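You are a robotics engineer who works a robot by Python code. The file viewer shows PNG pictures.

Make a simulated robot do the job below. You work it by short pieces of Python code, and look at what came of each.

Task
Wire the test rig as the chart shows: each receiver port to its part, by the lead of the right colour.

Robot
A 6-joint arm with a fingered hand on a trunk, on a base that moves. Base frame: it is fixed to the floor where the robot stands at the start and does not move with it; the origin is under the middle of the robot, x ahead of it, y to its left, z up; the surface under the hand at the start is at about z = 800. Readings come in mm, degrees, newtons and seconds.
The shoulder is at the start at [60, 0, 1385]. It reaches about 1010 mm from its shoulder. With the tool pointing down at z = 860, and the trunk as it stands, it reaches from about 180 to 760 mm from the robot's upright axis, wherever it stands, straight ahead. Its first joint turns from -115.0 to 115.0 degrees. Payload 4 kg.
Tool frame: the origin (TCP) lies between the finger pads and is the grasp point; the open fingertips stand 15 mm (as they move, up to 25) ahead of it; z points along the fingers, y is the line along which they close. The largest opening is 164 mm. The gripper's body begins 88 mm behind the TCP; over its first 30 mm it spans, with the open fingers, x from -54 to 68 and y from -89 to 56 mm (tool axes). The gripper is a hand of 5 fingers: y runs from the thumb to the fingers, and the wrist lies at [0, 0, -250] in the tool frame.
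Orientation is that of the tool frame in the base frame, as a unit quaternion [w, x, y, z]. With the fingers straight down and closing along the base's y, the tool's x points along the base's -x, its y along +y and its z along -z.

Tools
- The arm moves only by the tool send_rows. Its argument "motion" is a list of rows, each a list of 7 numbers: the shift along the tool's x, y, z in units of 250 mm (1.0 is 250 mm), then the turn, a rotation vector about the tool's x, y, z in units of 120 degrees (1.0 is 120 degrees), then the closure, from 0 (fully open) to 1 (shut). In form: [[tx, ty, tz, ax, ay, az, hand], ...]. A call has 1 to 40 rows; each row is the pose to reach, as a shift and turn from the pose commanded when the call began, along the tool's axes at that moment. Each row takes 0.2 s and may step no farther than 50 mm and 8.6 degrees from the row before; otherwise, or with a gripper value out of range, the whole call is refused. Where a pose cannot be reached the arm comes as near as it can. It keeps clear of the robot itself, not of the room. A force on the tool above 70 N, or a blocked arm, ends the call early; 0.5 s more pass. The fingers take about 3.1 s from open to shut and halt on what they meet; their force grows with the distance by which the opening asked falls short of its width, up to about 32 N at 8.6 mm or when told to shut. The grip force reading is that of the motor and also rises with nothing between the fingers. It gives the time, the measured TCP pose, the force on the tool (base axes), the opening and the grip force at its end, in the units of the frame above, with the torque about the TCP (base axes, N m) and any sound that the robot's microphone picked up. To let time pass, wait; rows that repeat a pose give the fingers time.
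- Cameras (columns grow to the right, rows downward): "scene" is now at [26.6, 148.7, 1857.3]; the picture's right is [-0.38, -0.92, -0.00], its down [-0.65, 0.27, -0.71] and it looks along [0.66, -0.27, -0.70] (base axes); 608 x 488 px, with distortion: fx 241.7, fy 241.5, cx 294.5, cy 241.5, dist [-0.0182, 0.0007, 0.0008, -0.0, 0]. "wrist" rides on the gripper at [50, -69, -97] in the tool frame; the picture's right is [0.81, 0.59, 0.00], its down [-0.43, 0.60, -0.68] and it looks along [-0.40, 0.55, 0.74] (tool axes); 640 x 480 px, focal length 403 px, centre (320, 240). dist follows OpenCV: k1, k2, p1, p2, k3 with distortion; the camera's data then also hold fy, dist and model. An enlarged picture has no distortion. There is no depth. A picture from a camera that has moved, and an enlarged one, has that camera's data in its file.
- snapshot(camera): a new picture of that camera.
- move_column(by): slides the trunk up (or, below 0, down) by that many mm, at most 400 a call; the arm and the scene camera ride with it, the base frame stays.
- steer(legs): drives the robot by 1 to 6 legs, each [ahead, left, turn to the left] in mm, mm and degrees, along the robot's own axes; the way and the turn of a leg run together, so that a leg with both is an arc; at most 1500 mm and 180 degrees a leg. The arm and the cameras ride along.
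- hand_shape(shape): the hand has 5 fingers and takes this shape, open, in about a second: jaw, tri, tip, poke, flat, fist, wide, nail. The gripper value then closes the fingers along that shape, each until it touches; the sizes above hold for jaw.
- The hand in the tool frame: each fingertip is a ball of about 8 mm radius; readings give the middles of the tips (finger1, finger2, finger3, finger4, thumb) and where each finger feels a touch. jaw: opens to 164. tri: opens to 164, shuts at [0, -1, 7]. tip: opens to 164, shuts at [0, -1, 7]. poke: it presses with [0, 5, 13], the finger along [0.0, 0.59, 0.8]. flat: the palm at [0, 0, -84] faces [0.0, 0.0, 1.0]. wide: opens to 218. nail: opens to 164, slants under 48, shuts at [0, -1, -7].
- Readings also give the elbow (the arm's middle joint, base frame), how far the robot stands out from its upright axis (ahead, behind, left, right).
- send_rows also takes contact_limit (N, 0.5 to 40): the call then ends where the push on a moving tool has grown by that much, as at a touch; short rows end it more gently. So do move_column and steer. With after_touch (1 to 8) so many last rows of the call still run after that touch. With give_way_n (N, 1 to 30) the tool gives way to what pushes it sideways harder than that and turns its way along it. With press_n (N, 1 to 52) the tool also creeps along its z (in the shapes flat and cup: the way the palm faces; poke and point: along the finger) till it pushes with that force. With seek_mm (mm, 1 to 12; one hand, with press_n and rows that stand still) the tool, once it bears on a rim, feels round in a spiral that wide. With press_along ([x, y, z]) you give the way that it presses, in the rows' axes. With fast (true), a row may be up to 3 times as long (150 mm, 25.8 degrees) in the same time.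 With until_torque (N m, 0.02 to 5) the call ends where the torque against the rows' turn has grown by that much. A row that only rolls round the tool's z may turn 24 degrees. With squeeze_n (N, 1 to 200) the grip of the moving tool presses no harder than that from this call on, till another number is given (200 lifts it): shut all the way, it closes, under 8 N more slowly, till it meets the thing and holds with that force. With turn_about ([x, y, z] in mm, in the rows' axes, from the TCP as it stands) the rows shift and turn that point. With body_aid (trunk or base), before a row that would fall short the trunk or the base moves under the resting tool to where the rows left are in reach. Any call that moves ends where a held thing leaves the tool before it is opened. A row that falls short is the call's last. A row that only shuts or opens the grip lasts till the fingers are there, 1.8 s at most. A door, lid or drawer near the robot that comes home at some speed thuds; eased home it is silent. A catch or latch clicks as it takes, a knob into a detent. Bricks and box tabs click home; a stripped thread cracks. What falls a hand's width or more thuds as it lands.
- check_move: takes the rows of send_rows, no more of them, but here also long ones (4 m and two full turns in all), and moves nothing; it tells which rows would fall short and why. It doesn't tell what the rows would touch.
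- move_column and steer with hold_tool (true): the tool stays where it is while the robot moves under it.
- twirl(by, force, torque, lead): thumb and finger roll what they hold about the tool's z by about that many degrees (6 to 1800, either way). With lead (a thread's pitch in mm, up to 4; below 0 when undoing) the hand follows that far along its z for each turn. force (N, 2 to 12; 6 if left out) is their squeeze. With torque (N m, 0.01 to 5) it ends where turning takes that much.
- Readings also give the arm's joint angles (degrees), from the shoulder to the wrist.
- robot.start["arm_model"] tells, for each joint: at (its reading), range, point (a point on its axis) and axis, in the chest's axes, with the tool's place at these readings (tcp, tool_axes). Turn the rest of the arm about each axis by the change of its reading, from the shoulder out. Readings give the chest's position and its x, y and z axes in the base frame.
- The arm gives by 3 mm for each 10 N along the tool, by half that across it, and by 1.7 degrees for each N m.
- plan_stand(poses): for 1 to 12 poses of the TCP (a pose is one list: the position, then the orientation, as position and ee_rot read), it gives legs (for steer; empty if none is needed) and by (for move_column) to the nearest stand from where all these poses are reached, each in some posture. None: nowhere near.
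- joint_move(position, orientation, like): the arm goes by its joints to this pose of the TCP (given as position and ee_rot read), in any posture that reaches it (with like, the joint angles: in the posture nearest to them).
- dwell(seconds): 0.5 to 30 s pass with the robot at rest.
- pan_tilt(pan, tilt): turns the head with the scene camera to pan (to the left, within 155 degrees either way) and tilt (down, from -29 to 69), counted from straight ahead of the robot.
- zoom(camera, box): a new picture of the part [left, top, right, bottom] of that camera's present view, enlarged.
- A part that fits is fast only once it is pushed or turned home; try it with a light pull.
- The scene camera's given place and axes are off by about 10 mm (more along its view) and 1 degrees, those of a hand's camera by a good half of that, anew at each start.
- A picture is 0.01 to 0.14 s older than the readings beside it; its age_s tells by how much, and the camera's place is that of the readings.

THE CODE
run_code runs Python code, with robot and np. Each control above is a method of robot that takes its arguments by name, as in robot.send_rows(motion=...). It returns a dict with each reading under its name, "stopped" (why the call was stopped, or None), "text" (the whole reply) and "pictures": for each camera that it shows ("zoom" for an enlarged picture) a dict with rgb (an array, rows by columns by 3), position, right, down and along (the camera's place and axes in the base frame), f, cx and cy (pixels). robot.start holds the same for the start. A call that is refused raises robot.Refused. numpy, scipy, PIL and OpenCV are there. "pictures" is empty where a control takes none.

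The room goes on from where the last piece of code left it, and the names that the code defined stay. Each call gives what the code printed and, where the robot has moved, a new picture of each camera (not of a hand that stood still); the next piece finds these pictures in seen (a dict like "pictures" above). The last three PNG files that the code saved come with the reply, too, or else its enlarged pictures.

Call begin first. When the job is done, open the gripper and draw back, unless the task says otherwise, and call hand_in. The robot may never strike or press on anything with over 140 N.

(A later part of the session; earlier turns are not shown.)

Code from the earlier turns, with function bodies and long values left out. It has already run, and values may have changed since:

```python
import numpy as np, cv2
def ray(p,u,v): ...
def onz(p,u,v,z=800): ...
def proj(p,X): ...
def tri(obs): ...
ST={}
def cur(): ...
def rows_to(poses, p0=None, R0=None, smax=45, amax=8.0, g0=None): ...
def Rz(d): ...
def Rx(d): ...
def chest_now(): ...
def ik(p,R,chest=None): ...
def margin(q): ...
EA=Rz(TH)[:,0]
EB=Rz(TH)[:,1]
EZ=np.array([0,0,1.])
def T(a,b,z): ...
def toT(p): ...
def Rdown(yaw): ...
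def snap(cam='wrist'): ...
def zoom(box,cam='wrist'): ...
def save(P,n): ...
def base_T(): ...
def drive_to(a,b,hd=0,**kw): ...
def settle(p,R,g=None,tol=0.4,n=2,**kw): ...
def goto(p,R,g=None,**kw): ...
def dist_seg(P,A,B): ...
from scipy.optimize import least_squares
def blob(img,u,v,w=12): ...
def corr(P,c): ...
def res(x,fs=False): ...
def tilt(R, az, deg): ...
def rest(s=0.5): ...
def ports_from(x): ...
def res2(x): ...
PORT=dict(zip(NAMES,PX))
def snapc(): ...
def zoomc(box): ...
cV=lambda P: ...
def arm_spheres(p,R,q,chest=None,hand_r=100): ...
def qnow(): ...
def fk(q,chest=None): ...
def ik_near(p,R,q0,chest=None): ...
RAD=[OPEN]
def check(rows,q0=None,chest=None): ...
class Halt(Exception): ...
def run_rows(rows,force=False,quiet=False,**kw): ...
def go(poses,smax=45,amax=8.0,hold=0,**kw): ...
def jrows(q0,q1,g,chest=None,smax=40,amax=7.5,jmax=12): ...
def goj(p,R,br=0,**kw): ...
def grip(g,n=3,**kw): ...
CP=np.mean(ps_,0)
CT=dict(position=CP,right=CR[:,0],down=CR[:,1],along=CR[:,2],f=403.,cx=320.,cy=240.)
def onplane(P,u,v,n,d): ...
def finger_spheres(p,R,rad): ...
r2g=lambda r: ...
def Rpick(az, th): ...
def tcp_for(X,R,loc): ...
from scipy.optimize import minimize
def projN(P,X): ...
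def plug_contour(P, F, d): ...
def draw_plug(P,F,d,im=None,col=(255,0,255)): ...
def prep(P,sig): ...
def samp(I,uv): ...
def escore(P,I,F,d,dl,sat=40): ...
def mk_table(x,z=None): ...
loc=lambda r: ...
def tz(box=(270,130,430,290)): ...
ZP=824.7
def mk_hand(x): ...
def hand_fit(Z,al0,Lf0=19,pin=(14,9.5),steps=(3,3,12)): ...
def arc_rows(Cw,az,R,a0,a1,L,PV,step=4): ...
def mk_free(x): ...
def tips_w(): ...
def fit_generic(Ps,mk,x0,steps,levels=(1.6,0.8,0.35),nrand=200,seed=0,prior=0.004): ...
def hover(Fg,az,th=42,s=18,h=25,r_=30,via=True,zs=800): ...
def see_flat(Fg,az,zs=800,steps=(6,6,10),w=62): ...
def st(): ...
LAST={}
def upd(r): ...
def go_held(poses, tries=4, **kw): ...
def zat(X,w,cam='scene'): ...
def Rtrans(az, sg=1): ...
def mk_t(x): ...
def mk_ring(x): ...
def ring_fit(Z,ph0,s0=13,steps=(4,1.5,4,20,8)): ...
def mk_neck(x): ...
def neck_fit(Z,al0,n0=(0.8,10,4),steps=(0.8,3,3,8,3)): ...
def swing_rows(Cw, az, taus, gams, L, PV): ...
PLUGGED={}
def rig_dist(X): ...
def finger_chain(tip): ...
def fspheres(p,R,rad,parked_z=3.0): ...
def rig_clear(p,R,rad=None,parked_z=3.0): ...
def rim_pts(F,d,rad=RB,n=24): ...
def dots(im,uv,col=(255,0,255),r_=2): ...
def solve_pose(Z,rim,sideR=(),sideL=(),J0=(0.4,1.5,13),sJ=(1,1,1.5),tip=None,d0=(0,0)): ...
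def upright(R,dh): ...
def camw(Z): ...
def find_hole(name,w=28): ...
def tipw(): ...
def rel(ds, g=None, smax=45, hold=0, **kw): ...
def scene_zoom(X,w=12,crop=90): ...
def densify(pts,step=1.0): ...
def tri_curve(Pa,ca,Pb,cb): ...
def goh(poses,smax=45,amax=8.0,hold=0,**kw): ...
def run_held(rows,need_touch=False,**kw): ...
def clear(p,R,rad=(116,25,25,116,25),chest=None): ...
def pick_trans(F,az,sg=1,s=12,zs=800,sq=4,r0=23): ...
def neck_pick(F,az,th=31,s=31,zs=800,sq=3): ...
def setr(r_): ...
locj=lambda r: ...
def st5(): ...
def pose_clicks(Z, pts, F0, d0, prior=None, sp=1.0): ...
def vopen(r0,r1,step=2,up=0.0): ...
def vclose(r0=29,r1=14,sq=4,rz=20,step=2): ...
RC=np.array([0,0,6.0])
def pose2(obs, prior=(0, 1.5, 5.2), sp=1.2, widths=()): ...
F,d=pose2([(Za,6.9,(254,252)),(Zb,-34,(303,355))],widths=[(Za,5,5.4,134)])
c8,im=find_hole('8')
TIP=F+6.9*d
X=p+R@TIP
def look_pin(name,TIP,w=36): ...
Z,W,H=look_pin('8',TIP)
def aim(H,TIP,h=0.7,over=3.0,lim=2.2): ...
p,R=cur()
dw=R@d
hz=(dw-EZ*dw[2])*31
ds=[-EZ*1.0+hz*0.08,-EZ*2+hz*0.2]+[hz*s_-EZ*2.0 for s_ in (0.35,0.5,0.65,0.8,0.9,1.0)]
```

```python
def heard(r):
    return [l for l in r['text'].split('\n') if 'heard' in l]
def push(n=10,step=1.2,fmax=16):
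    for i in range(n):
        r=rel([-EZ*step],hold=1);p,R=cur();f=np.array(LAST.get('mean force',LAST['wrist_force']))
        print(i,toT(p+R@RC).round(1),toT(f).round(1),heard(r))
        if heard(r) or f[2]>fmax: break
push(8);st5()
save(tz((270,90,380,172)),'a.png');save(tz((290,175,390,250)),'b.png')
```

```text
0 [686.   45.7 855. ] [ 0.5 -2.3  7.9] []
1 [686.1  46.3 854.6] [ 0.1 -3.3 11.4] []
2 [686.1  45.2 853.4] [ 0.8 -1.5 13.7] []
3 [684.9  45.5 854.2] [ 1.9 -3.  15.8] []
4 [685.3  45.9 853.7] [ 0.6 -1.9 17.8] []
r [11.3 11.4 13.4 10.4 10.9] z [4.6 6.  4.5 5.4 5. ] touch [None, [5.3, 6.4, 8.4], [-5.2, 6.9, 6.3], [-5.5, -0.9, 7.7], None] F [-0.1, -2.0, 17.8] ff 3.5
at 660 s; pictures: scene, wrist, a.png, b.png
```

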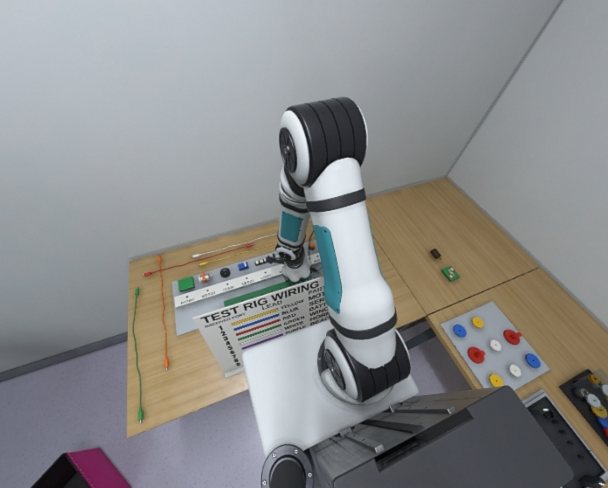

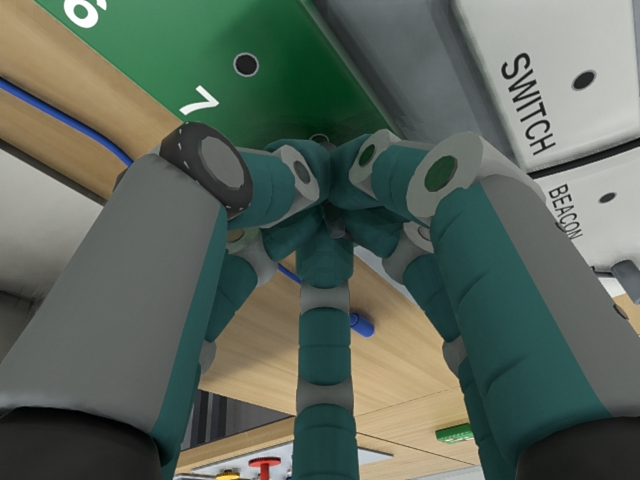

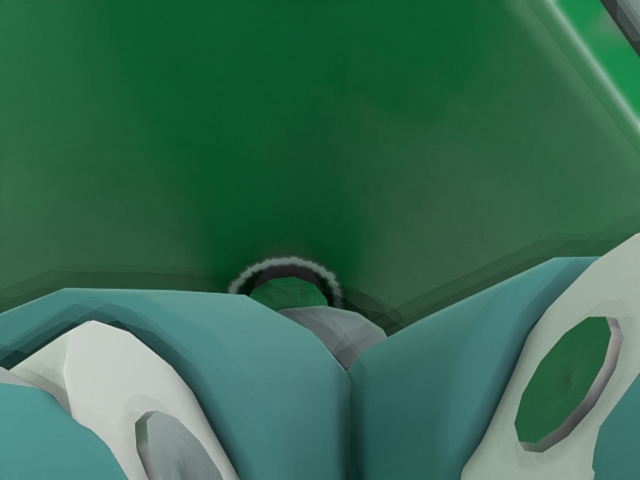

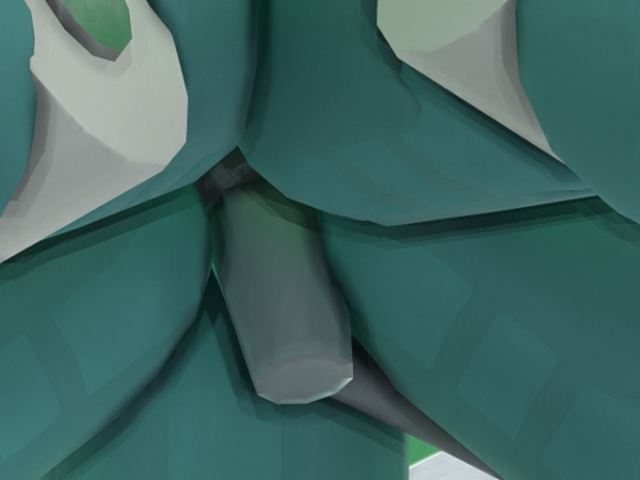

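```python
rel([EZ*6.5],smax=3,hold=2);st5();print(toT(cur()[0]+cur()[1]@RC))
Za=tz((295,115,345,152));Zb=tz((305,190,365,245));save(Za,'a.png');save(Zb,'b.png');print(Za['f'],Zb['f'])
c7,im=find_hole('7');print(toT(c7))
```

```text
r [11.3 11.4 13.4 10.4 10.9] z [4.6 6.  4.5 5.4 5. ] touch [None, [5.2, 6.0, 9.0], [-4.8, 7.3, 4.5], [-6.5, -1.8, 7.4], None] F [0.19, -0.85, 3.32] ff 4.3
[685.79  47.63 855.29]
5158.8 3517.3
hole 7 [ 1.4  -0.18  3.26] 0.72
[686.62  85.6  824.69]
at 663 s; pictures: scene, wrist, a.png, b.png
```

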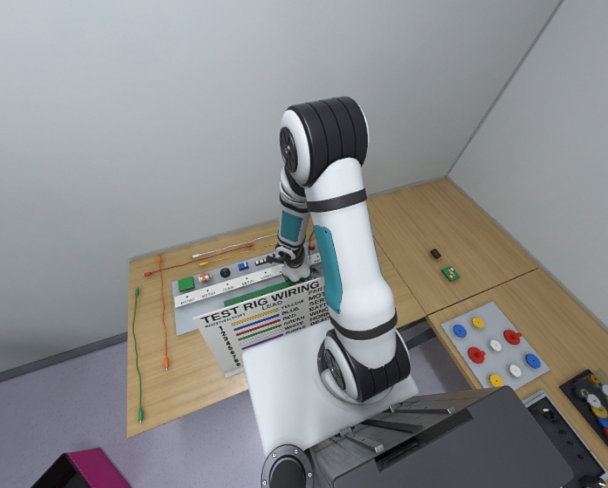

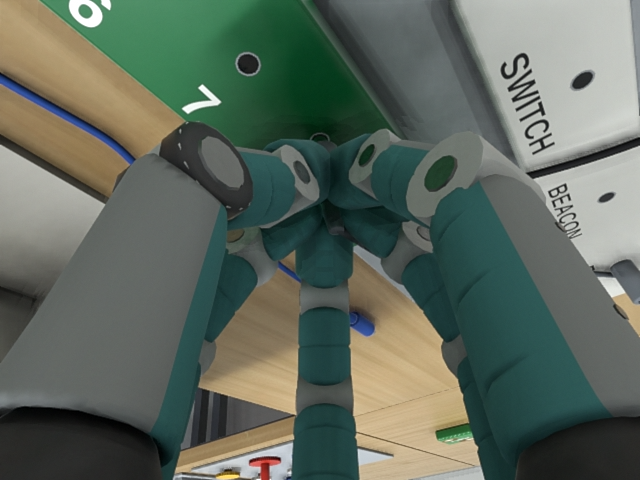

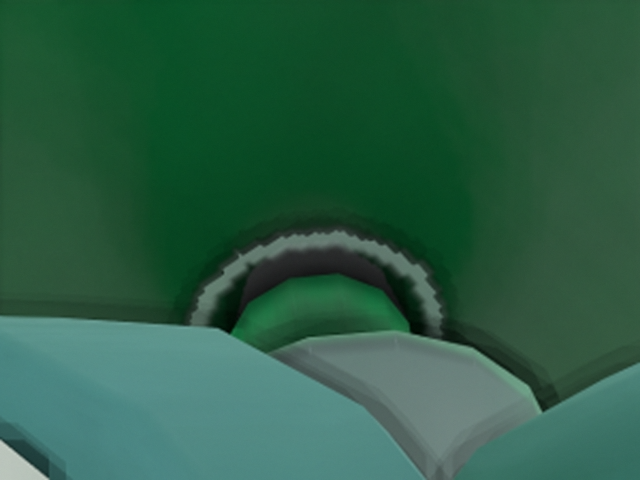

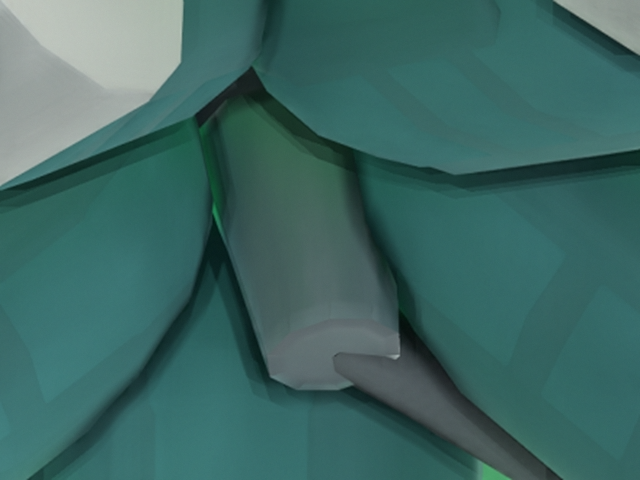

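```python
def pose3(obs,rims=(),prior=(0,1.5,5.2),sp=1.5):
    def mk(x):
        d=x[3:6]/np.linalg.norm(x[3:6]);return x[:3],d
    def res(x):
        F,d=mk(x);out=[]
        for Z,s_,uv in obs: out+=list((projN(Z,F+d*s_)-np.array(uv))/Z['f']*145/0.2)
        for Z,s_,rad,pts in rims:
            for u,v in pts:
                o,r_=ray(Z,u+.5,v+.5);C=F+d*s_;X=o+r_*((C-o)@d)/(r_@d);out.append((np.linalg.norm(X-C)-rad)/0.25)
        if prior is not None: out+=list(np.cross(np.array(prior)-F,d)/sp)
        return np.r_[out,(np.linalg.norm(x[3:6])-1)*10]
    s=least_squares(res,np.r_[0,-6,28,0,-.3,.9]);F,d=mk(s.x)
    print('F',F,'d',d,'tilt %.1f'%np.degrees(np.arccos(d[2])),'tip',F+6.9*d,'J',F-34*d,'res',np.abs(s.fun).max().round(2));return F,d
F,d=pose3([(Za,6.9,(324,367)),(Zb,-34,(335,354))],[(Za,0,6.0,[(310,337),(380,331),(440,338),(480,350),(520,383),(540,410)])])
p,R=cur();print('tip',toT(p+R@(F+6.9*d)),'dir',toT(R@d))
Wa=camw(Za)
pts=np.array([toT(onz(Wa,u,v,ZP)) for u,v in ((210,320),(232,280),(270,257),(325,248),(375,258),(410,285),(426,325))])
s=least_squares(lambda x:np.hypot(pts[:,0]-x[0],pts[:,1]-x[1])-3.26,[686,47]);print(s.x,s.fun)
save(draw_plug(Za,F,d),'a.png');save(draw_plug(Zb,F,d),'b.png')
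```

```text
F [ 2.62 -5.42 24.69] d [-0.01 -0.21  0.98] tilt 12.2 tip [ 2.57 -6.88 31.43] J [ 2.86  1.74 -8.55] res 2.31
tip [688.38  50.08 829.06] dir [-0.01  0.04 -1.  ]
[686.76  47.62] [-0.06  0.06  0.02 -0.04 -0.    0.   -0.01]
at 663 s; pictures: a.png, b.png
```

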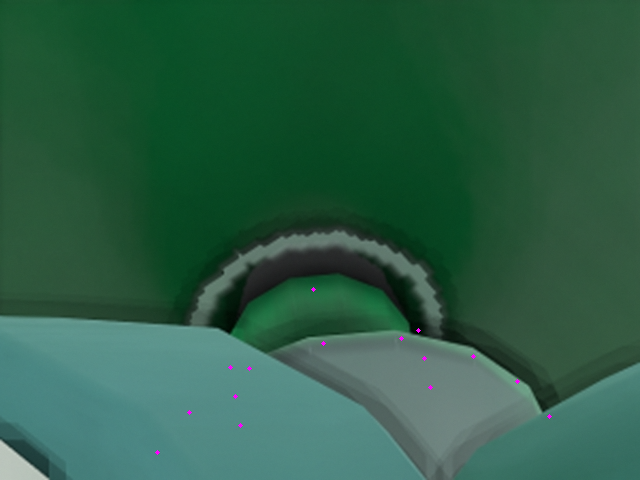

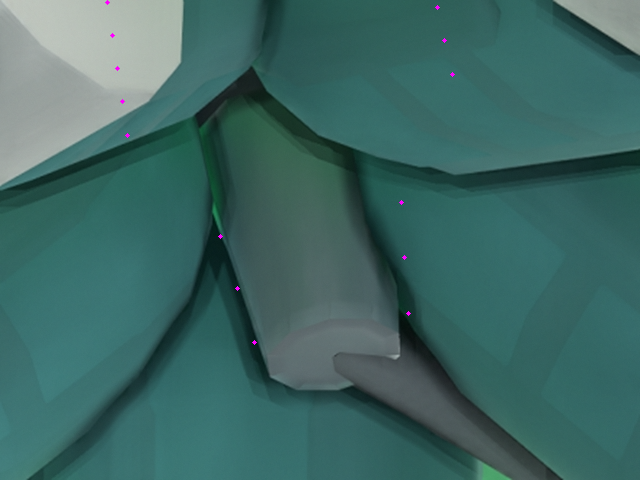

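```python
rel([EZ*3],smax=3,hold=2);st5();save(tz((295,110,345,147)),'a.png')
sh=-EA*0.65-EB*1.15
rel([sh],hold=1);save(tz((295,110,345,147)),'b.png')
push(7,1.2,9);save(tz((295,110,345,147)),'c.png')
```

```text
r [11.3 11.7 13.2 10.4 10.9] z [4.6 6.2 5.  5.4 5. ] touch [None, None, [-5.5, 6.4, 4.9], None, None] F [1.14, 0.71, -1.36] ff 3.8
0 [684.8  46.4 857.3] [1.5 0.3 0.5] []
1 [683.7  46.1 856.1] [0.1 0.1 4.8] []
2 [683.5  45.5 855.6] [ 1.1 -0.1  7.7] []
3 [684.2  44.9 856.2] [-0.5 -0.8  8.5] []
4 [683.9  45.  855.8] [ 0.3 -0.6 11. ] []
at 670 s; pictures: scene, wrist, a.png, b.png, c.png
```

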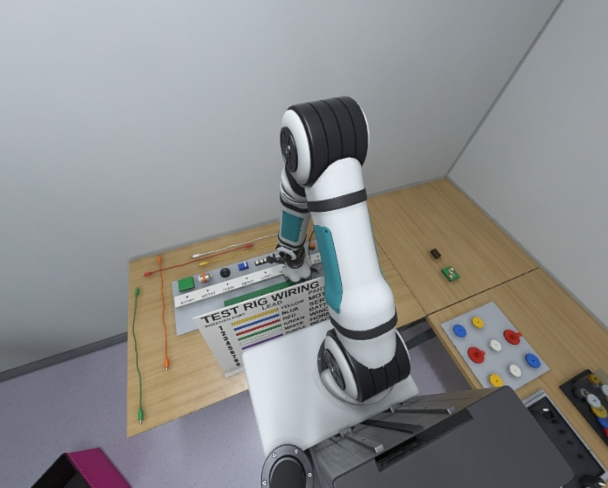

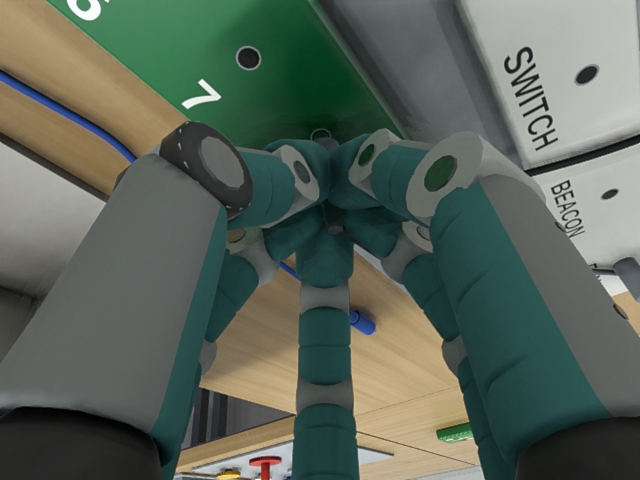

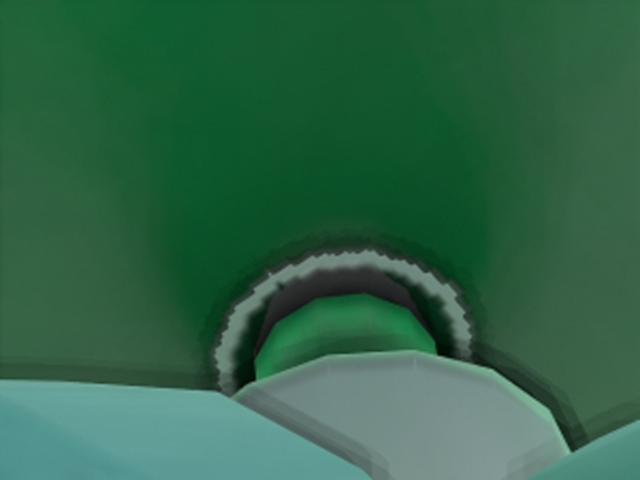

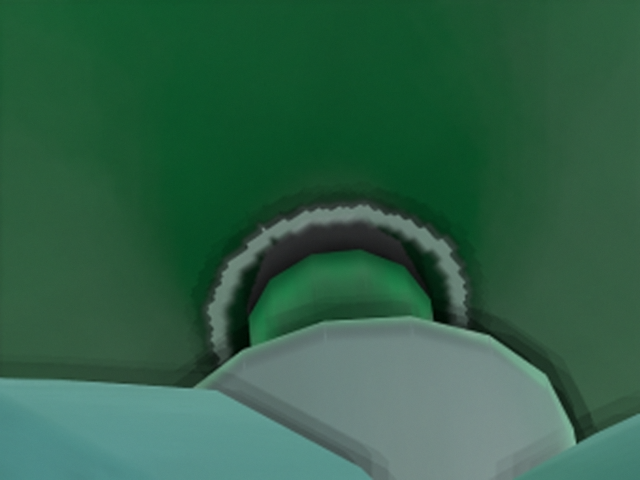

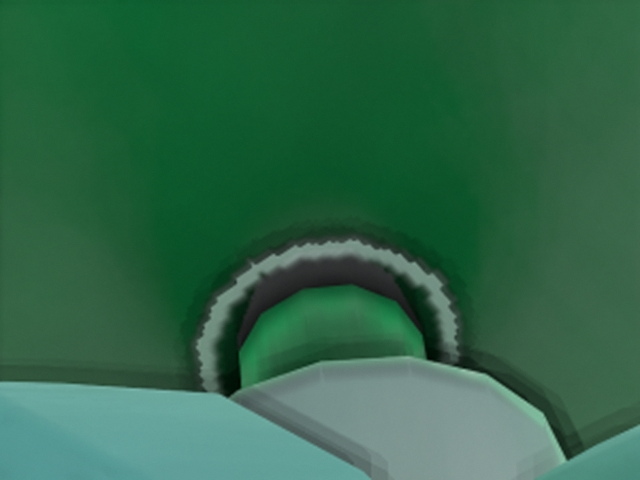

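```python
rel([EZ*4+EA*0.6+EB*1.1],smax=3,hold=2);st5()
save(zat(PORT['FAN']+EZ*10,30,'wrist'),'a.png');save(zat(PORT['FAN']+EZ*10,9,'scene'),'b.png')
```

```text
r [11.3  9.9 13.2 10.4 10.9] z [4.6 5.2 5.  5.4 5. ] touch [None, [4.9, 4.8, 7.1], [-4.9, 6.5, 5.0], [-5.8, -2.8, 7.9], None] F [-0.33, -0.15, 3.8] ff 4.2
at 673 s; pictures: scene, wrist, a.png, b.png
```

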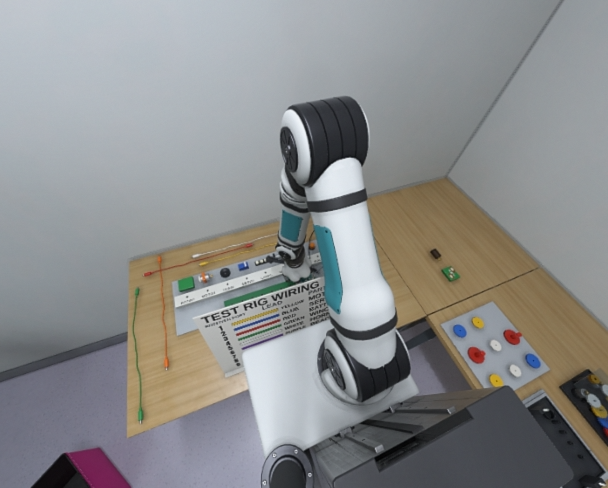

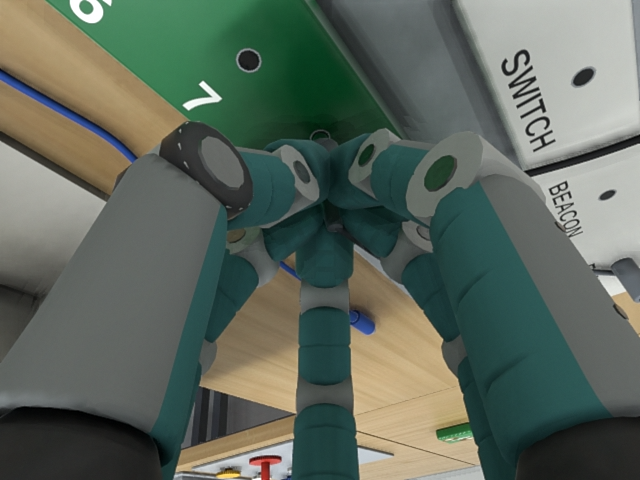

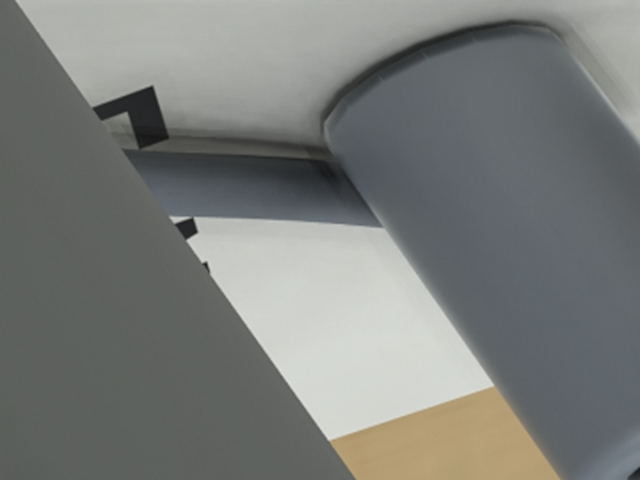

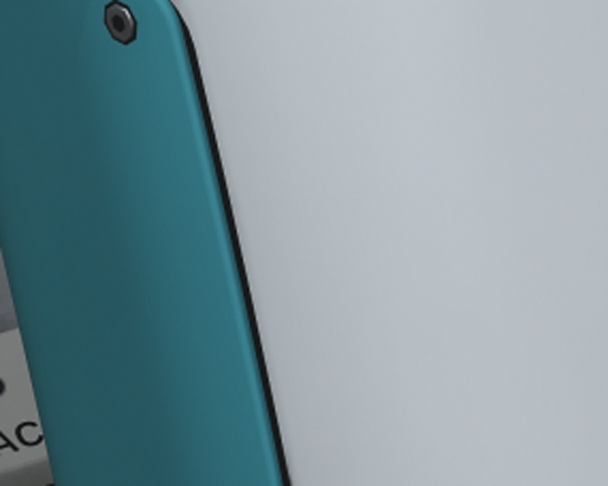

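```python
def rep(tag=''):
    p,R=cur();f=np.array(LAST.get('mean force',LAST['wrist_force']));print(tag,toT(p+R@RC).round(1),toT(f).round(1),heard(LAST));return toT(f)
rel([-EZ*4],smax=2,hold=1);rep()
prev=np.zeros(3);done=False
for rad,an in [(2,0),(2,90),(2,180),(2,270),(3.5,0),(3.5,60),(3.5,120),(3.5,180),(3.5,240),(3.5,300),(0,0)]:
    o=Rz(an)@EA*rad;rel([o-prev],hold=1);prev=o;f=rep((rad,an))
    if heard(LAST) or f[2]<5: break
save(tz((295,110,345,147)),'c.png');st5()
```

```text
[684.1  44.8 855.3] [-0.7 -0.7 13.7] []
(2, 0) [686.2  46.  855.4] [-1.  -0.6 12.8] []
(2, 90) [684.1  46.9 854.3] [-0.  -1.1 11.3] []
(2, 180) [684.3  46.5 854.9] [1.8 1.2 8.8] []
(2, 270) [685.2  45.2 854.8] [-0.3  3.3  8.4] []
stop: stopped in row 2: the held thing left the tool; the commanded pose is 
(3.5, 0) [686.2  46.3 855.8] [-1.1  1.6  3.6] []
r [11.3 11.3 13.2 10.4 10.9] z [4.6 6.2 5.  5.4 5. ] touch [None, [4.8, 5.3, 7.4], [-4.7, 5.9, 5.4], [-6.2, -1.9, 7.7], None] F [-0.5, 1.9, 3.6] ff 3.9
at 680 s; pictures: scene, wrist, c.png
```

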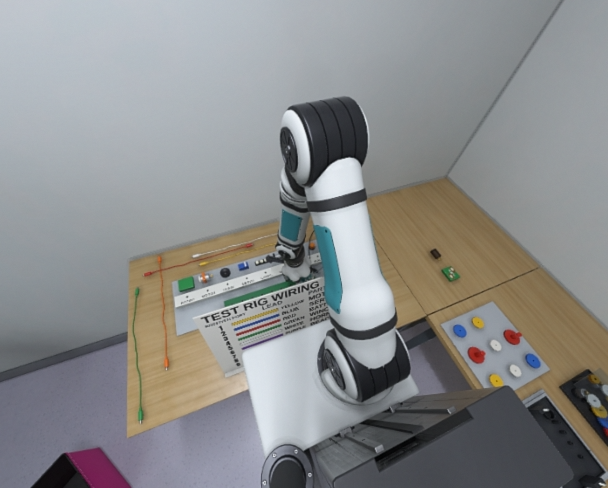

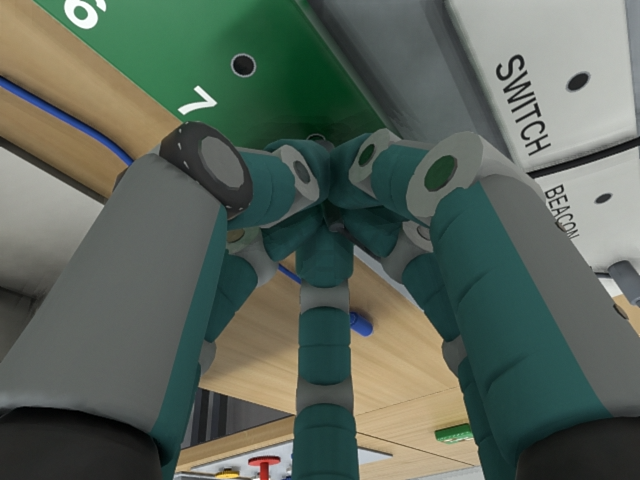

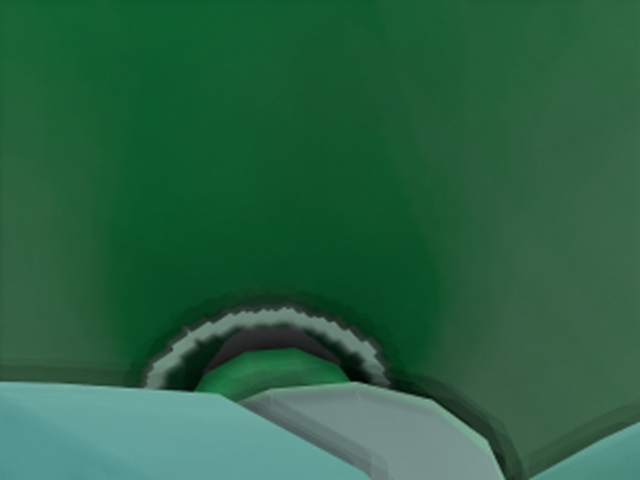

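```python
rel([-EA*1.2],hold=1);rep()
for i in range(9):
    rel([-EZ*1.6],hold=1);f=rep(i)
    if heard(LAST) or f[2]>24: break
save(tz((295,110,355,155)),'c.png');save(tz((290,175,390,250)),'b.png');st5()
```

```text
[686.6  46.1 855. ] [0.2 2.1 5.7] []
0 [686.7  46.3 854.7] [0.7 0.9 7.6] []
1 [685.5  46.4 855.3] [ 0.9  0.2 11.6] []
2 [685.8  46.4 854.9] [-0.5 -0.6 15.3] []
3 [686.3  46.6 853.9] [ 0.8 -1.6 18.2] []
4 [687.   44.7 853.4] [ 0.2 -1.2 21.4] []
5 [686.5  44.8 853. ] [ 1.4 -1.5 24.1] []
r [11.3 11.3 13.6 10.4 10.9] z [4.6 6.2 4.9 5.4 5. ] touch [[6.6, -1.2, 5.2], [4.8, 6.5, 7.9], [-3.4, 7.3, 6.5], [-6.2, 0.7, 6.6], None] F [0.8, -1.9, 24.1] ff 4.1
at 686 s; pictures: scene, wrist, c.png, b.png
```

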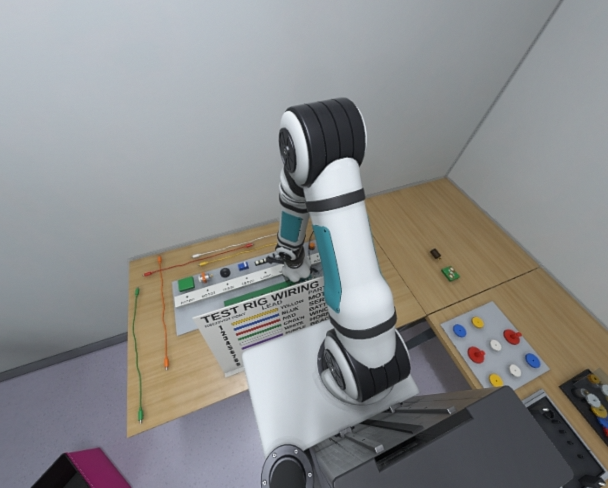

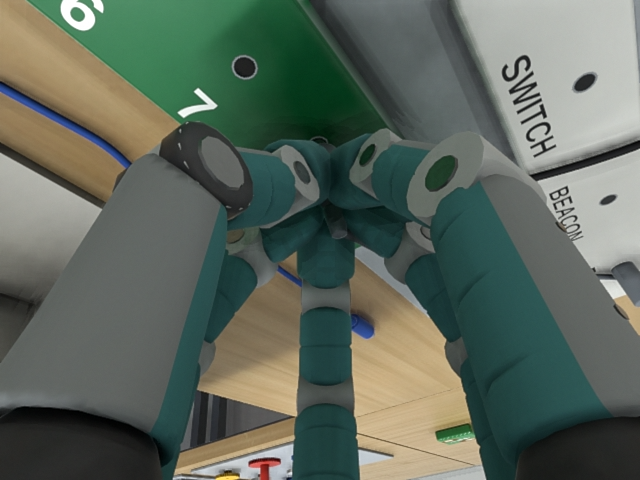

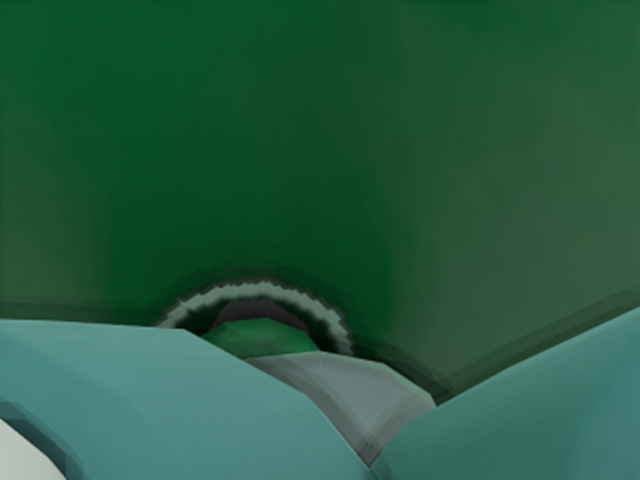

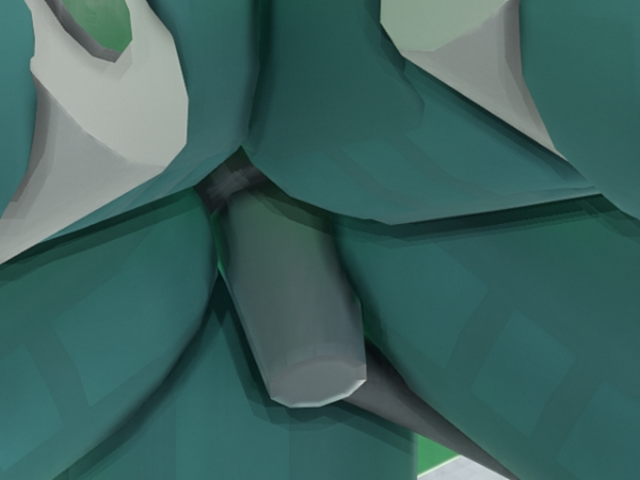

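```python
rel([EZ*4],smax=2,hold=1);rep()
prev=np.zeros(3)
for o in [(-0.7,1.2),(-1.2,2.4),(-1.2,3.6),(-1.2,4.8),(0.3,4.8),(0.8,3.4),(-2.7,3.4),(-1,3)]:
    ov=EA*o[0]+EB*o[1];rel([ov-prev],hold=1);prev=ov;f=rep(o)
    if heard(LAST) or f[2]<6: break
save(tz((295,110,355,155)),'c.png');save(tz((290,175,390,250)),'b.png');st5()
```

```text
[687.2  44.8 853. ] [ 0.4 -0.5 13.5] []
(-0.7, 1.2) [685.8  47.5 852.2] [ 0.4 -2.6 14.6] []
(-1.2, 2.4) [685.3  47.7 851.8] [ 0.1 -2.6 15.6] []
(-1.2, 3.6) [686.   48.2 853.6] [ 1.2 -1.3 12.5] []
(-1.2, 4.8) [686.2  50.4 850.6] [ 0.4 -1.3  7.3] []
(0.3, 4.8) [687.7  50.1 851.3] [-0.4 -1.4  5.1] ['heard: snap']
r [11.3 11.3 13.4 10.6 10.9] z [4.6 6.2 5.4 5.8 5. ] touch [None, [4.6, 6.4, 9.3], [-4.7, 7.0, 8.7], [-5.4, -1.0, 7.0], None] F [-0.9, -1.2, 5.1] ff 4.7
at 692 s; pictures: scene, wrist, c.png, b.png
```

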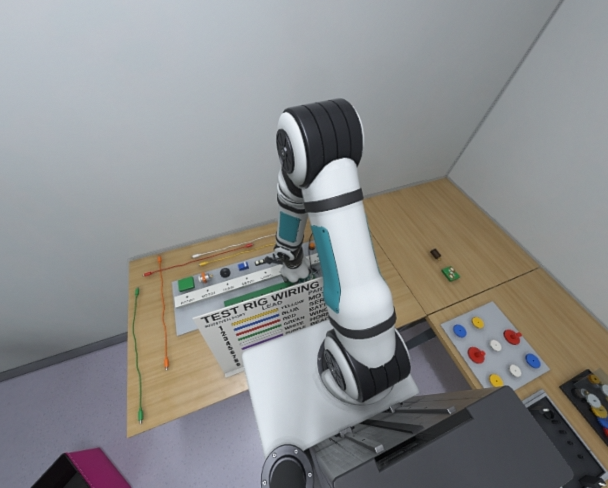

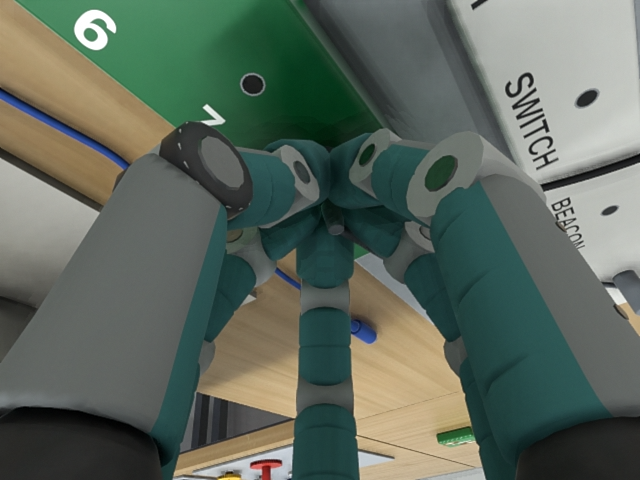

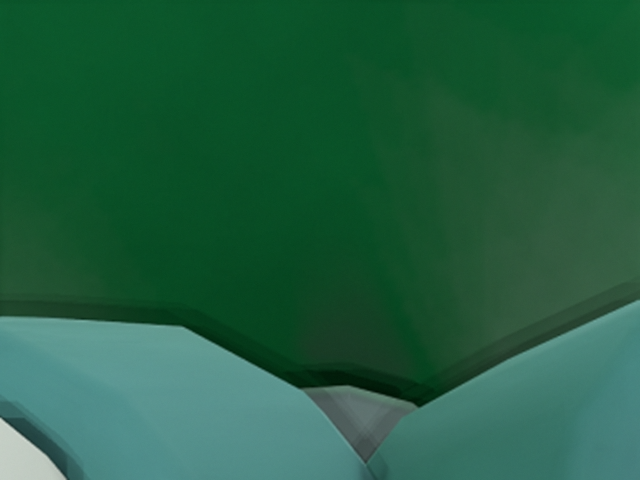

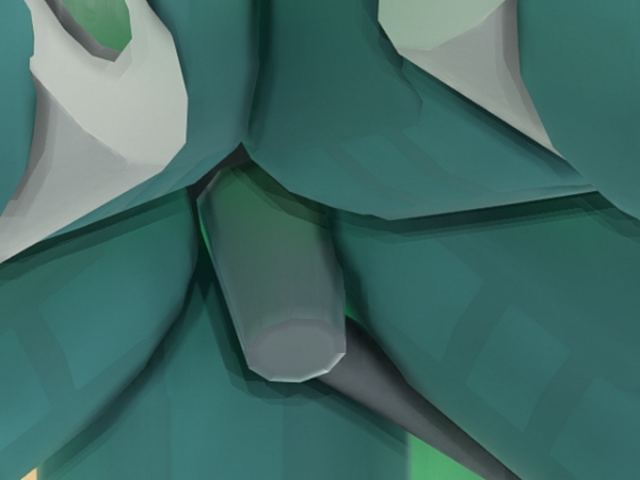

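```python
rel([-EZ*2.5],hold=2);rep();rel([EZ*3],hold=1);rep()
PLUGGED['8']='grey'
grip(r2g(26),n=3);setr(26);st5()
rel([EZ*25,EZ*70+EB*15],smax=8,hold=2);rest();st5()
save(zat(PORT['8']+EZ*12,60,'wrist'),'a.png')
```

```text
[688.   51.3 850.2] [ 0.3 -0.8  9.8] []
 [687.8  51.4 850.7] [1.3 0.6 5.3] []
r [25.7 26.3 25.7 25.8 25.7] z [7.2 5.7 6.6 6.5 5.8] touch None F [0.4, -0.2, 0.2] ff 0.1
r [26.3 26.3 25.7 25.8 25.7] z [6.9 5.7 6.6 6.5 5.8] touch None F [-0.19, 0.47, -0.02] ff 0.0
at 700 s; pictures: scene, wrist, a.png
```

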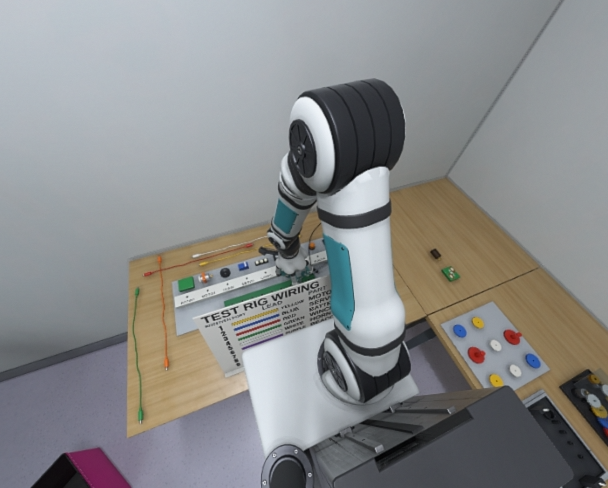

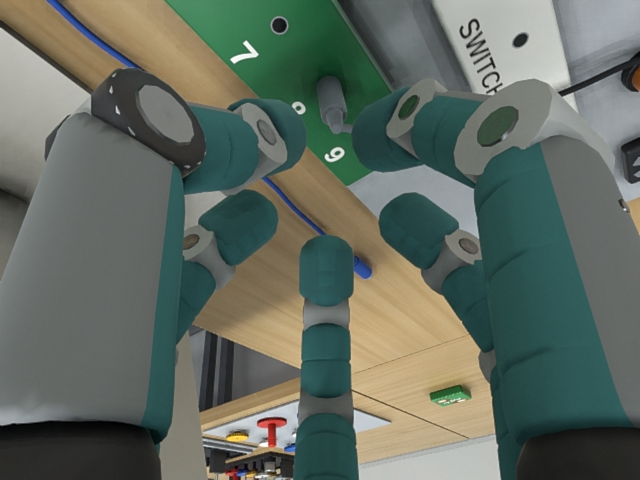

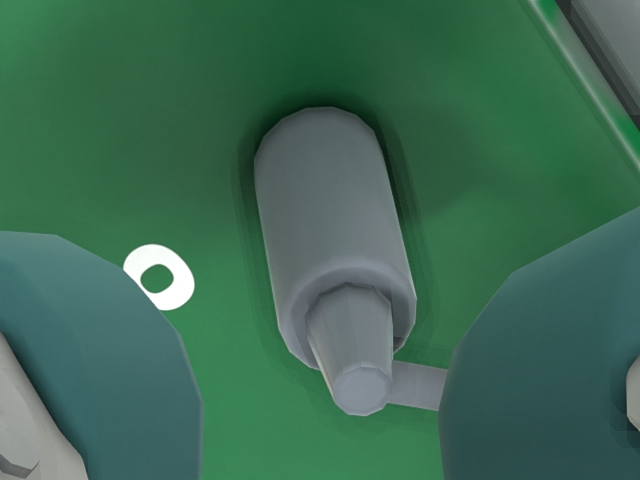

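```python
Rv=Rpick(90,25);setr(26)
p,R=cur();go([(p+[0,0,60],R,None)])
setr(80);go([(T(740,-90,985),Rv,r2g(80))],hold=2);rest();print(ST['joint angles'])
save(zat(T(800,-80,820),75),'a.png')
```

```text
[34.2, 30.3, 0.0, 114.4, 25.8, 52.7, 37.2]
at 704 s; pictures: scene, wrist, a.png
```

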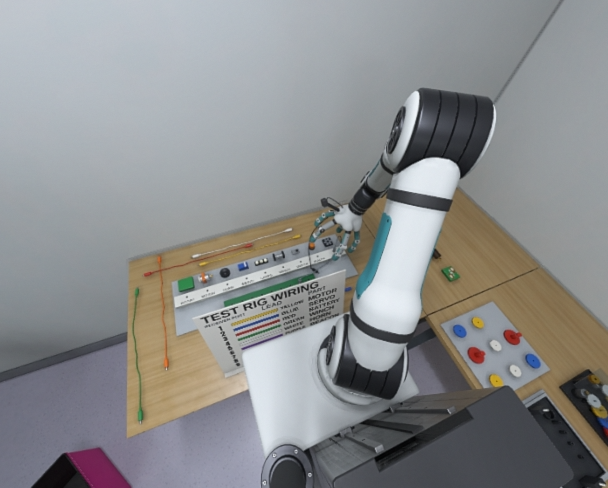

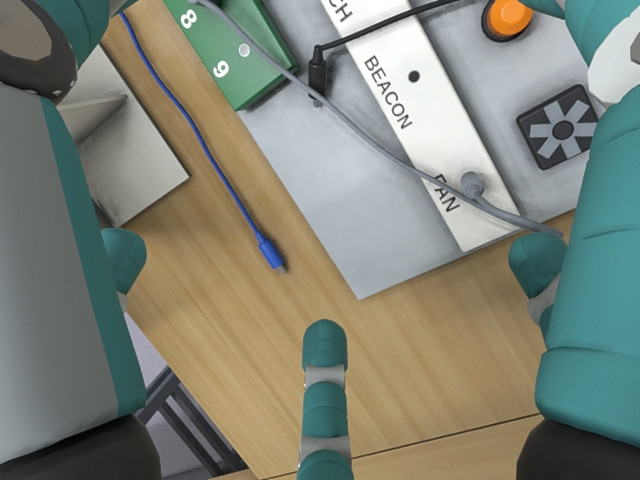

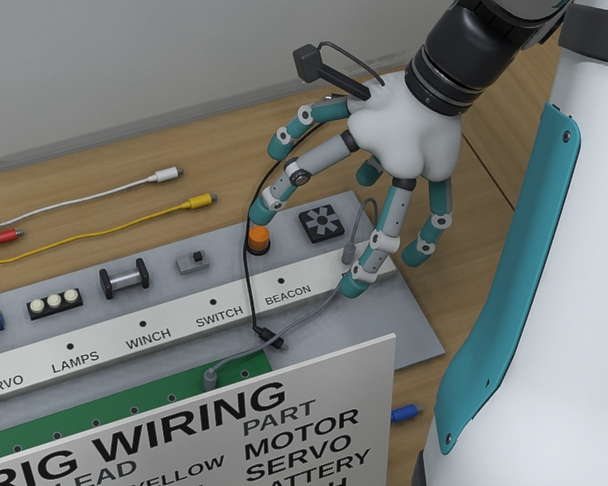

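```python
setr(60)
Rv=Rpick(90,30);go([(T(700,-60,915),Rv,r2g(60))],hold=2);rest();V1=snapc();Z1=zat(T(725,-40,820),110,'wrist')
Rv=Rpick(180,15);go([(T(770,-60,960),Rpick(135,20),r2g(60)),(T(760,-45,925),Rv,r2g(60))],hold=2);rest();V2=snapc();Z2=zat(T(725,-40,820),110,'wrist')
save(Z1,'a.png');save(Z2,'b.png');print(ST['joint angles'])
```

```text
[14.3, 37.9, 0.0, 110.4, -4.6, 46.1, -10.2]
at 709 s; pictures: scene, wrist, a.png, b.png
```

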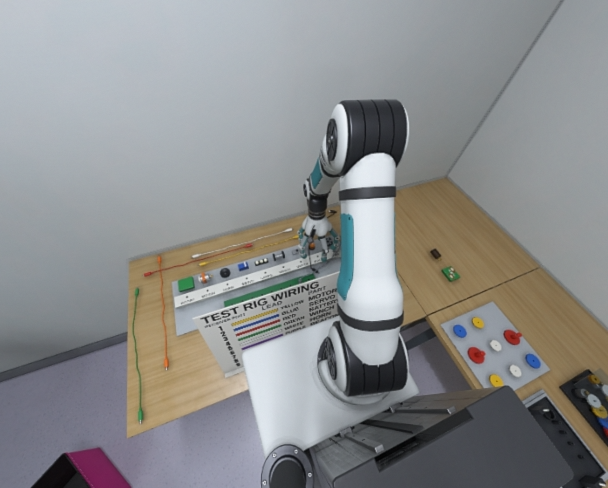

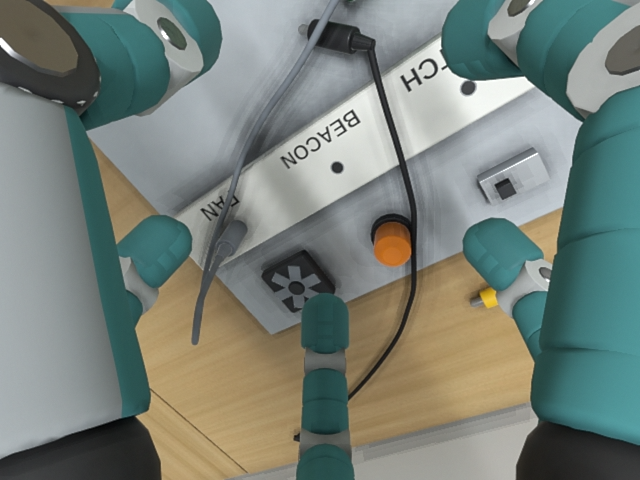

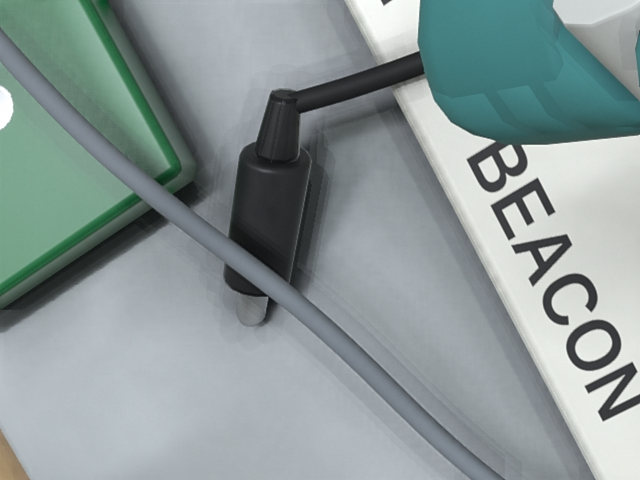

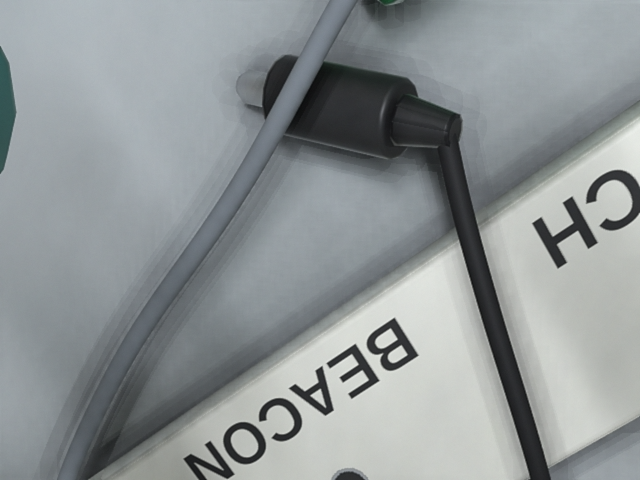

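```python
J,e1=tri([(Z1,285,97),(Z2,455,128)]);Tp,e2=tri([(Z1,252,312),(Z2,250,88)]);print(toT(J),e1,toT(Tp),e2,np.linalg.norm(J-Tp))
dd=toT(Tp-J);print(np.degrees(np.arctan2(dd[1],dd[0])),np.degrees(np.arctan2(-dd[2],np.hypot(dd[0],dd[1]))))
g2=[(343,0),(305,70),(265,145),(215,222),(160,302),(105,390),(70,478)]
for uv in [(120,170),(200,232),(280,290),(380,385),(480,472)]:
    try: print(uv,tri_curve(Z1,uv,Z2,g2))
    except Exception as e: print(e)
```

```text
[731.05 -16.81 822.74] [np.float64(0.019221453266254837), np.float64(0.01922145326640303)] [706.23 -44.55 807.2 ] [np.float64(0.21651238898385383), np.float64(0.21651238898368166)] 40.3312075233736
-131.81984099757446 22.65872606011689
cannot unpack non-iterable int object
cannot unpack non-iterable int object
cannot unpack non-iterable int object
cannot unpack non-iterable int object
cannot unpack non-iterable int object
at 709 s; pictures: none, as the robot has not moved
```

```python
setr(45)
def Rv34(az,th): return Rpick(az,th)@Rz(-72)   # fingers 3 and 4 form the V
Rv=Rv34(60,32);print(toT(Rv@np.array([np.cos(np.radians(162)),np.sin(np.radians(162)),0])))
tg=T(950,-270,880)
print(ik(tg,Rv),clear(tg,Rv,RAD[0]))
p,R=cur()
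rows=rows_to([(T(780,-120,1000),Rpick(150,20),r2g(45)),(T(860,-250,980),Rv34(60,20),None),(tg,Rv,None)]);print(check(rows))
```

```text
[-0.42 -0.73 -0.53]
[array([40.52, 75.01,  0.  , 49.33, 34.79, 66.34, -9.56]), array([  40.52,   75.01,    0.  ,   49.33, -145.21,  -66.34,  170.44])] 17.14978252305366
{'ok': True, 'margin': np.float64(14.7), 'step': np.float64(11.4), 'clear': np.float64(17.1), 'q': array([40.52, 75.01,  0.  , 49.33, 34.79, 66.34, -9.56])}
at 709 s; pictures: none, as the robot has not moved
```

```python
run_rows(rows+[rows[-1]]*2);rest();Z1=zat(T(985,-245,806),120,'wrist');save(Z1,'a.png')
```

```text
at 712 s; pictures: scene, wrist, a.png
```

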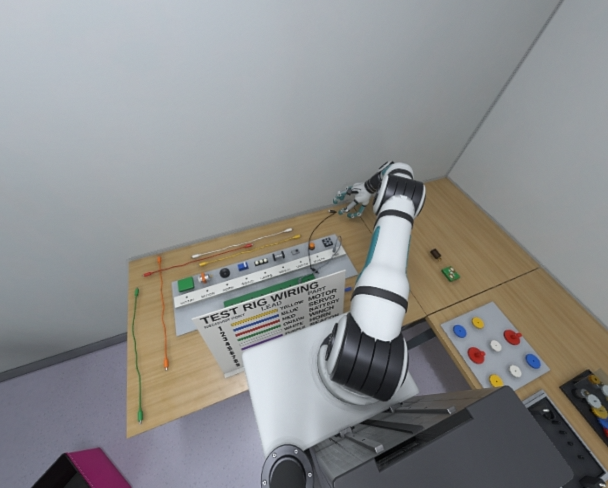

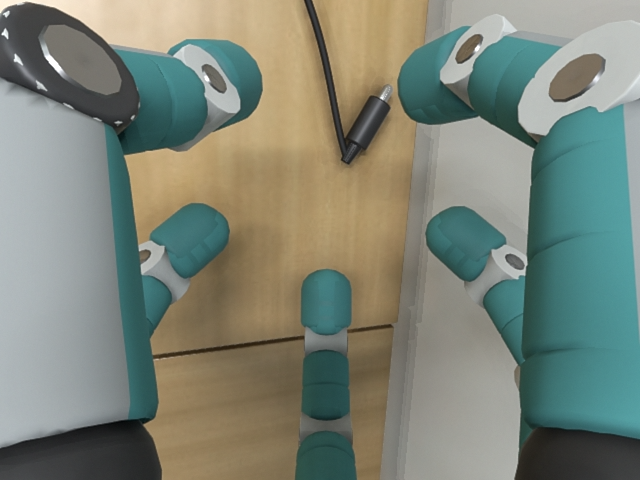

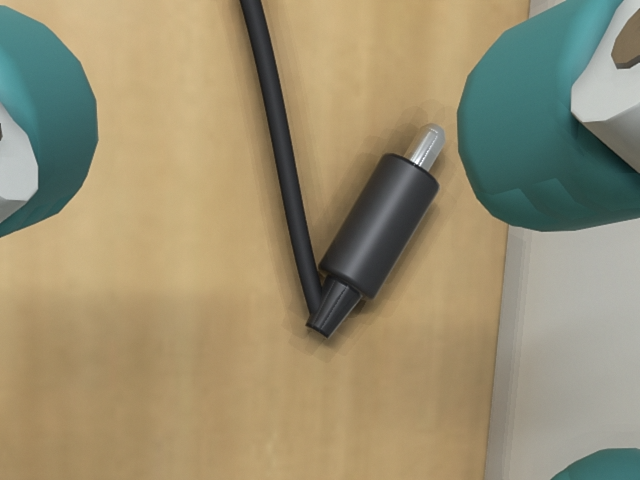

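```python
F,az,sc,im=see_flat(T(1003,-231,806),60,steps=(8,8,12));print(toT(F),az,sc);save(im,'a.png')
GAP=[90]
def gdir(): return np.array([np.cos(np.radians(GAP[0])),np.sin(np.radians(GAP[0])),0])
def Rv(az,th): return Rpick(az,th)@Rz(90-GAP[0])
def locj(r,z=6.8): return gdir()*0.809*r+[0,0,z]
def vmid():
    tw=tips_w();return tw[1:3].mean(0) if GAP[0]==90 else tw[2:4].mean(0)
GAP[0]=162
th=22;Rp=Rv(az,th);X=F-Rz(az)@EA*9;X[2]=808;setr(26)
pp=tcp_for(X,Rp,locj(26));print(clear(pp,Rp,RAD[0]),ik(pp,Rp)[0])
```

```text
[1002.29 -232.35  806.  ] 59.79691915041985 0.41458064097174663
-28.143048966159995 [31.85 84.42  0.   36.63 25.15 61.81  4.07]
at 712 s; pictures: a.png
```

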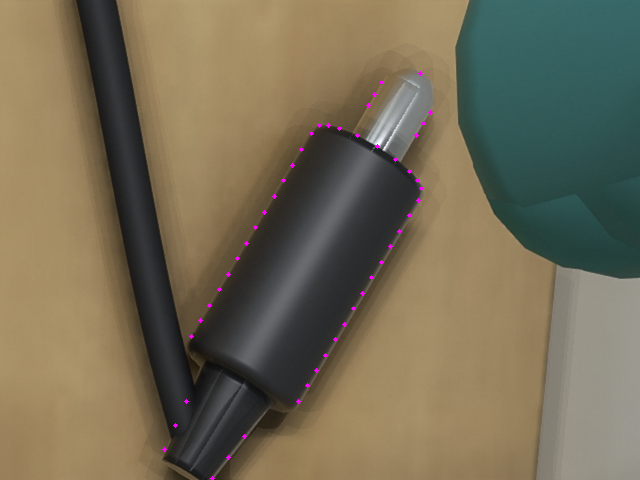

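```python
for hd in (60,40,20,0):
    for th in (25,35,42):
        for s_,r_ in ((9,26),(20,14),(34,10)):
            Rp=Rv(hd,th);X=F-Rz(az)@EA*s_;X[2]=808;pp=tcp_for(X,Rp,locj(r_));c=clear(pp,Rp,(r_,)*5)
            print(hd,th,s_,r_,None if c is None else round(c,1),end=' | ')
        print()
W=snapc();print([toT(onz(W,u,v,801.7)).round(0) for u,v in ((343,150),(332,95),(322,45),(309,2))],toT(onz(W,411,180,800)),toT(onz(W,432,180,800)))
```

```text
60 25 9 26 -26.7 | 60 25 20 14 -12.2 | 60 25 34 10 -2.1 | 
60 35 9 26 -21.7 | 60 35 20 14 -7.6 | 60 35 34 10 2.3 | 
60 42 9 26 None | 60 42 20 14 None | 60 42 34 10 None | 
40 25 9 26 -19.5 | 40 25 20 14 -3.2 | 40 25 34 10 7.4 | 
40 35 9 26 -14.8 | 40 35 20 14 3.7 | 40 35 34 10 14.1 | 
40 42 9 26 -11.7 | 40 42 20 14 8.5 | 40 42 34 10 18.6 | 
20 25 9 26 -22.2 | 20 25 20 14 -3.0 | 20 25 34 10 8.2 | 
20 35 9 26 -14.8 | 20 35 20 14 7.5 | 20 35 34 10 19.0 | 
20 42 9 26 -8.8 | 20 42 20 14 11.8 | 20 42 34 10 23.9 | 
0 25 9 26 -28.0 | 0 25 20 14 -13.7 | 0 25 34 10 -3.7 | 
0 35 9 26 -17.3 | 0 35 20 14 6.0 | 0 35 34 10 17.9 | 
0 42 9 26 -11.0 | 0 42 20 14 10.6 | 0 42 34 10 23.0 | 
[array([ 986., -256.,  802.]), array([ 979., -230.,  802.]), array([ 973., -209.,  802.]), array([ 966., -192.,  802.])] [1027.41 -271.34  800.  ] [1040.79 -271.38  800.  ]
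at 712 s; pictures: none, as the robot has not moved
```

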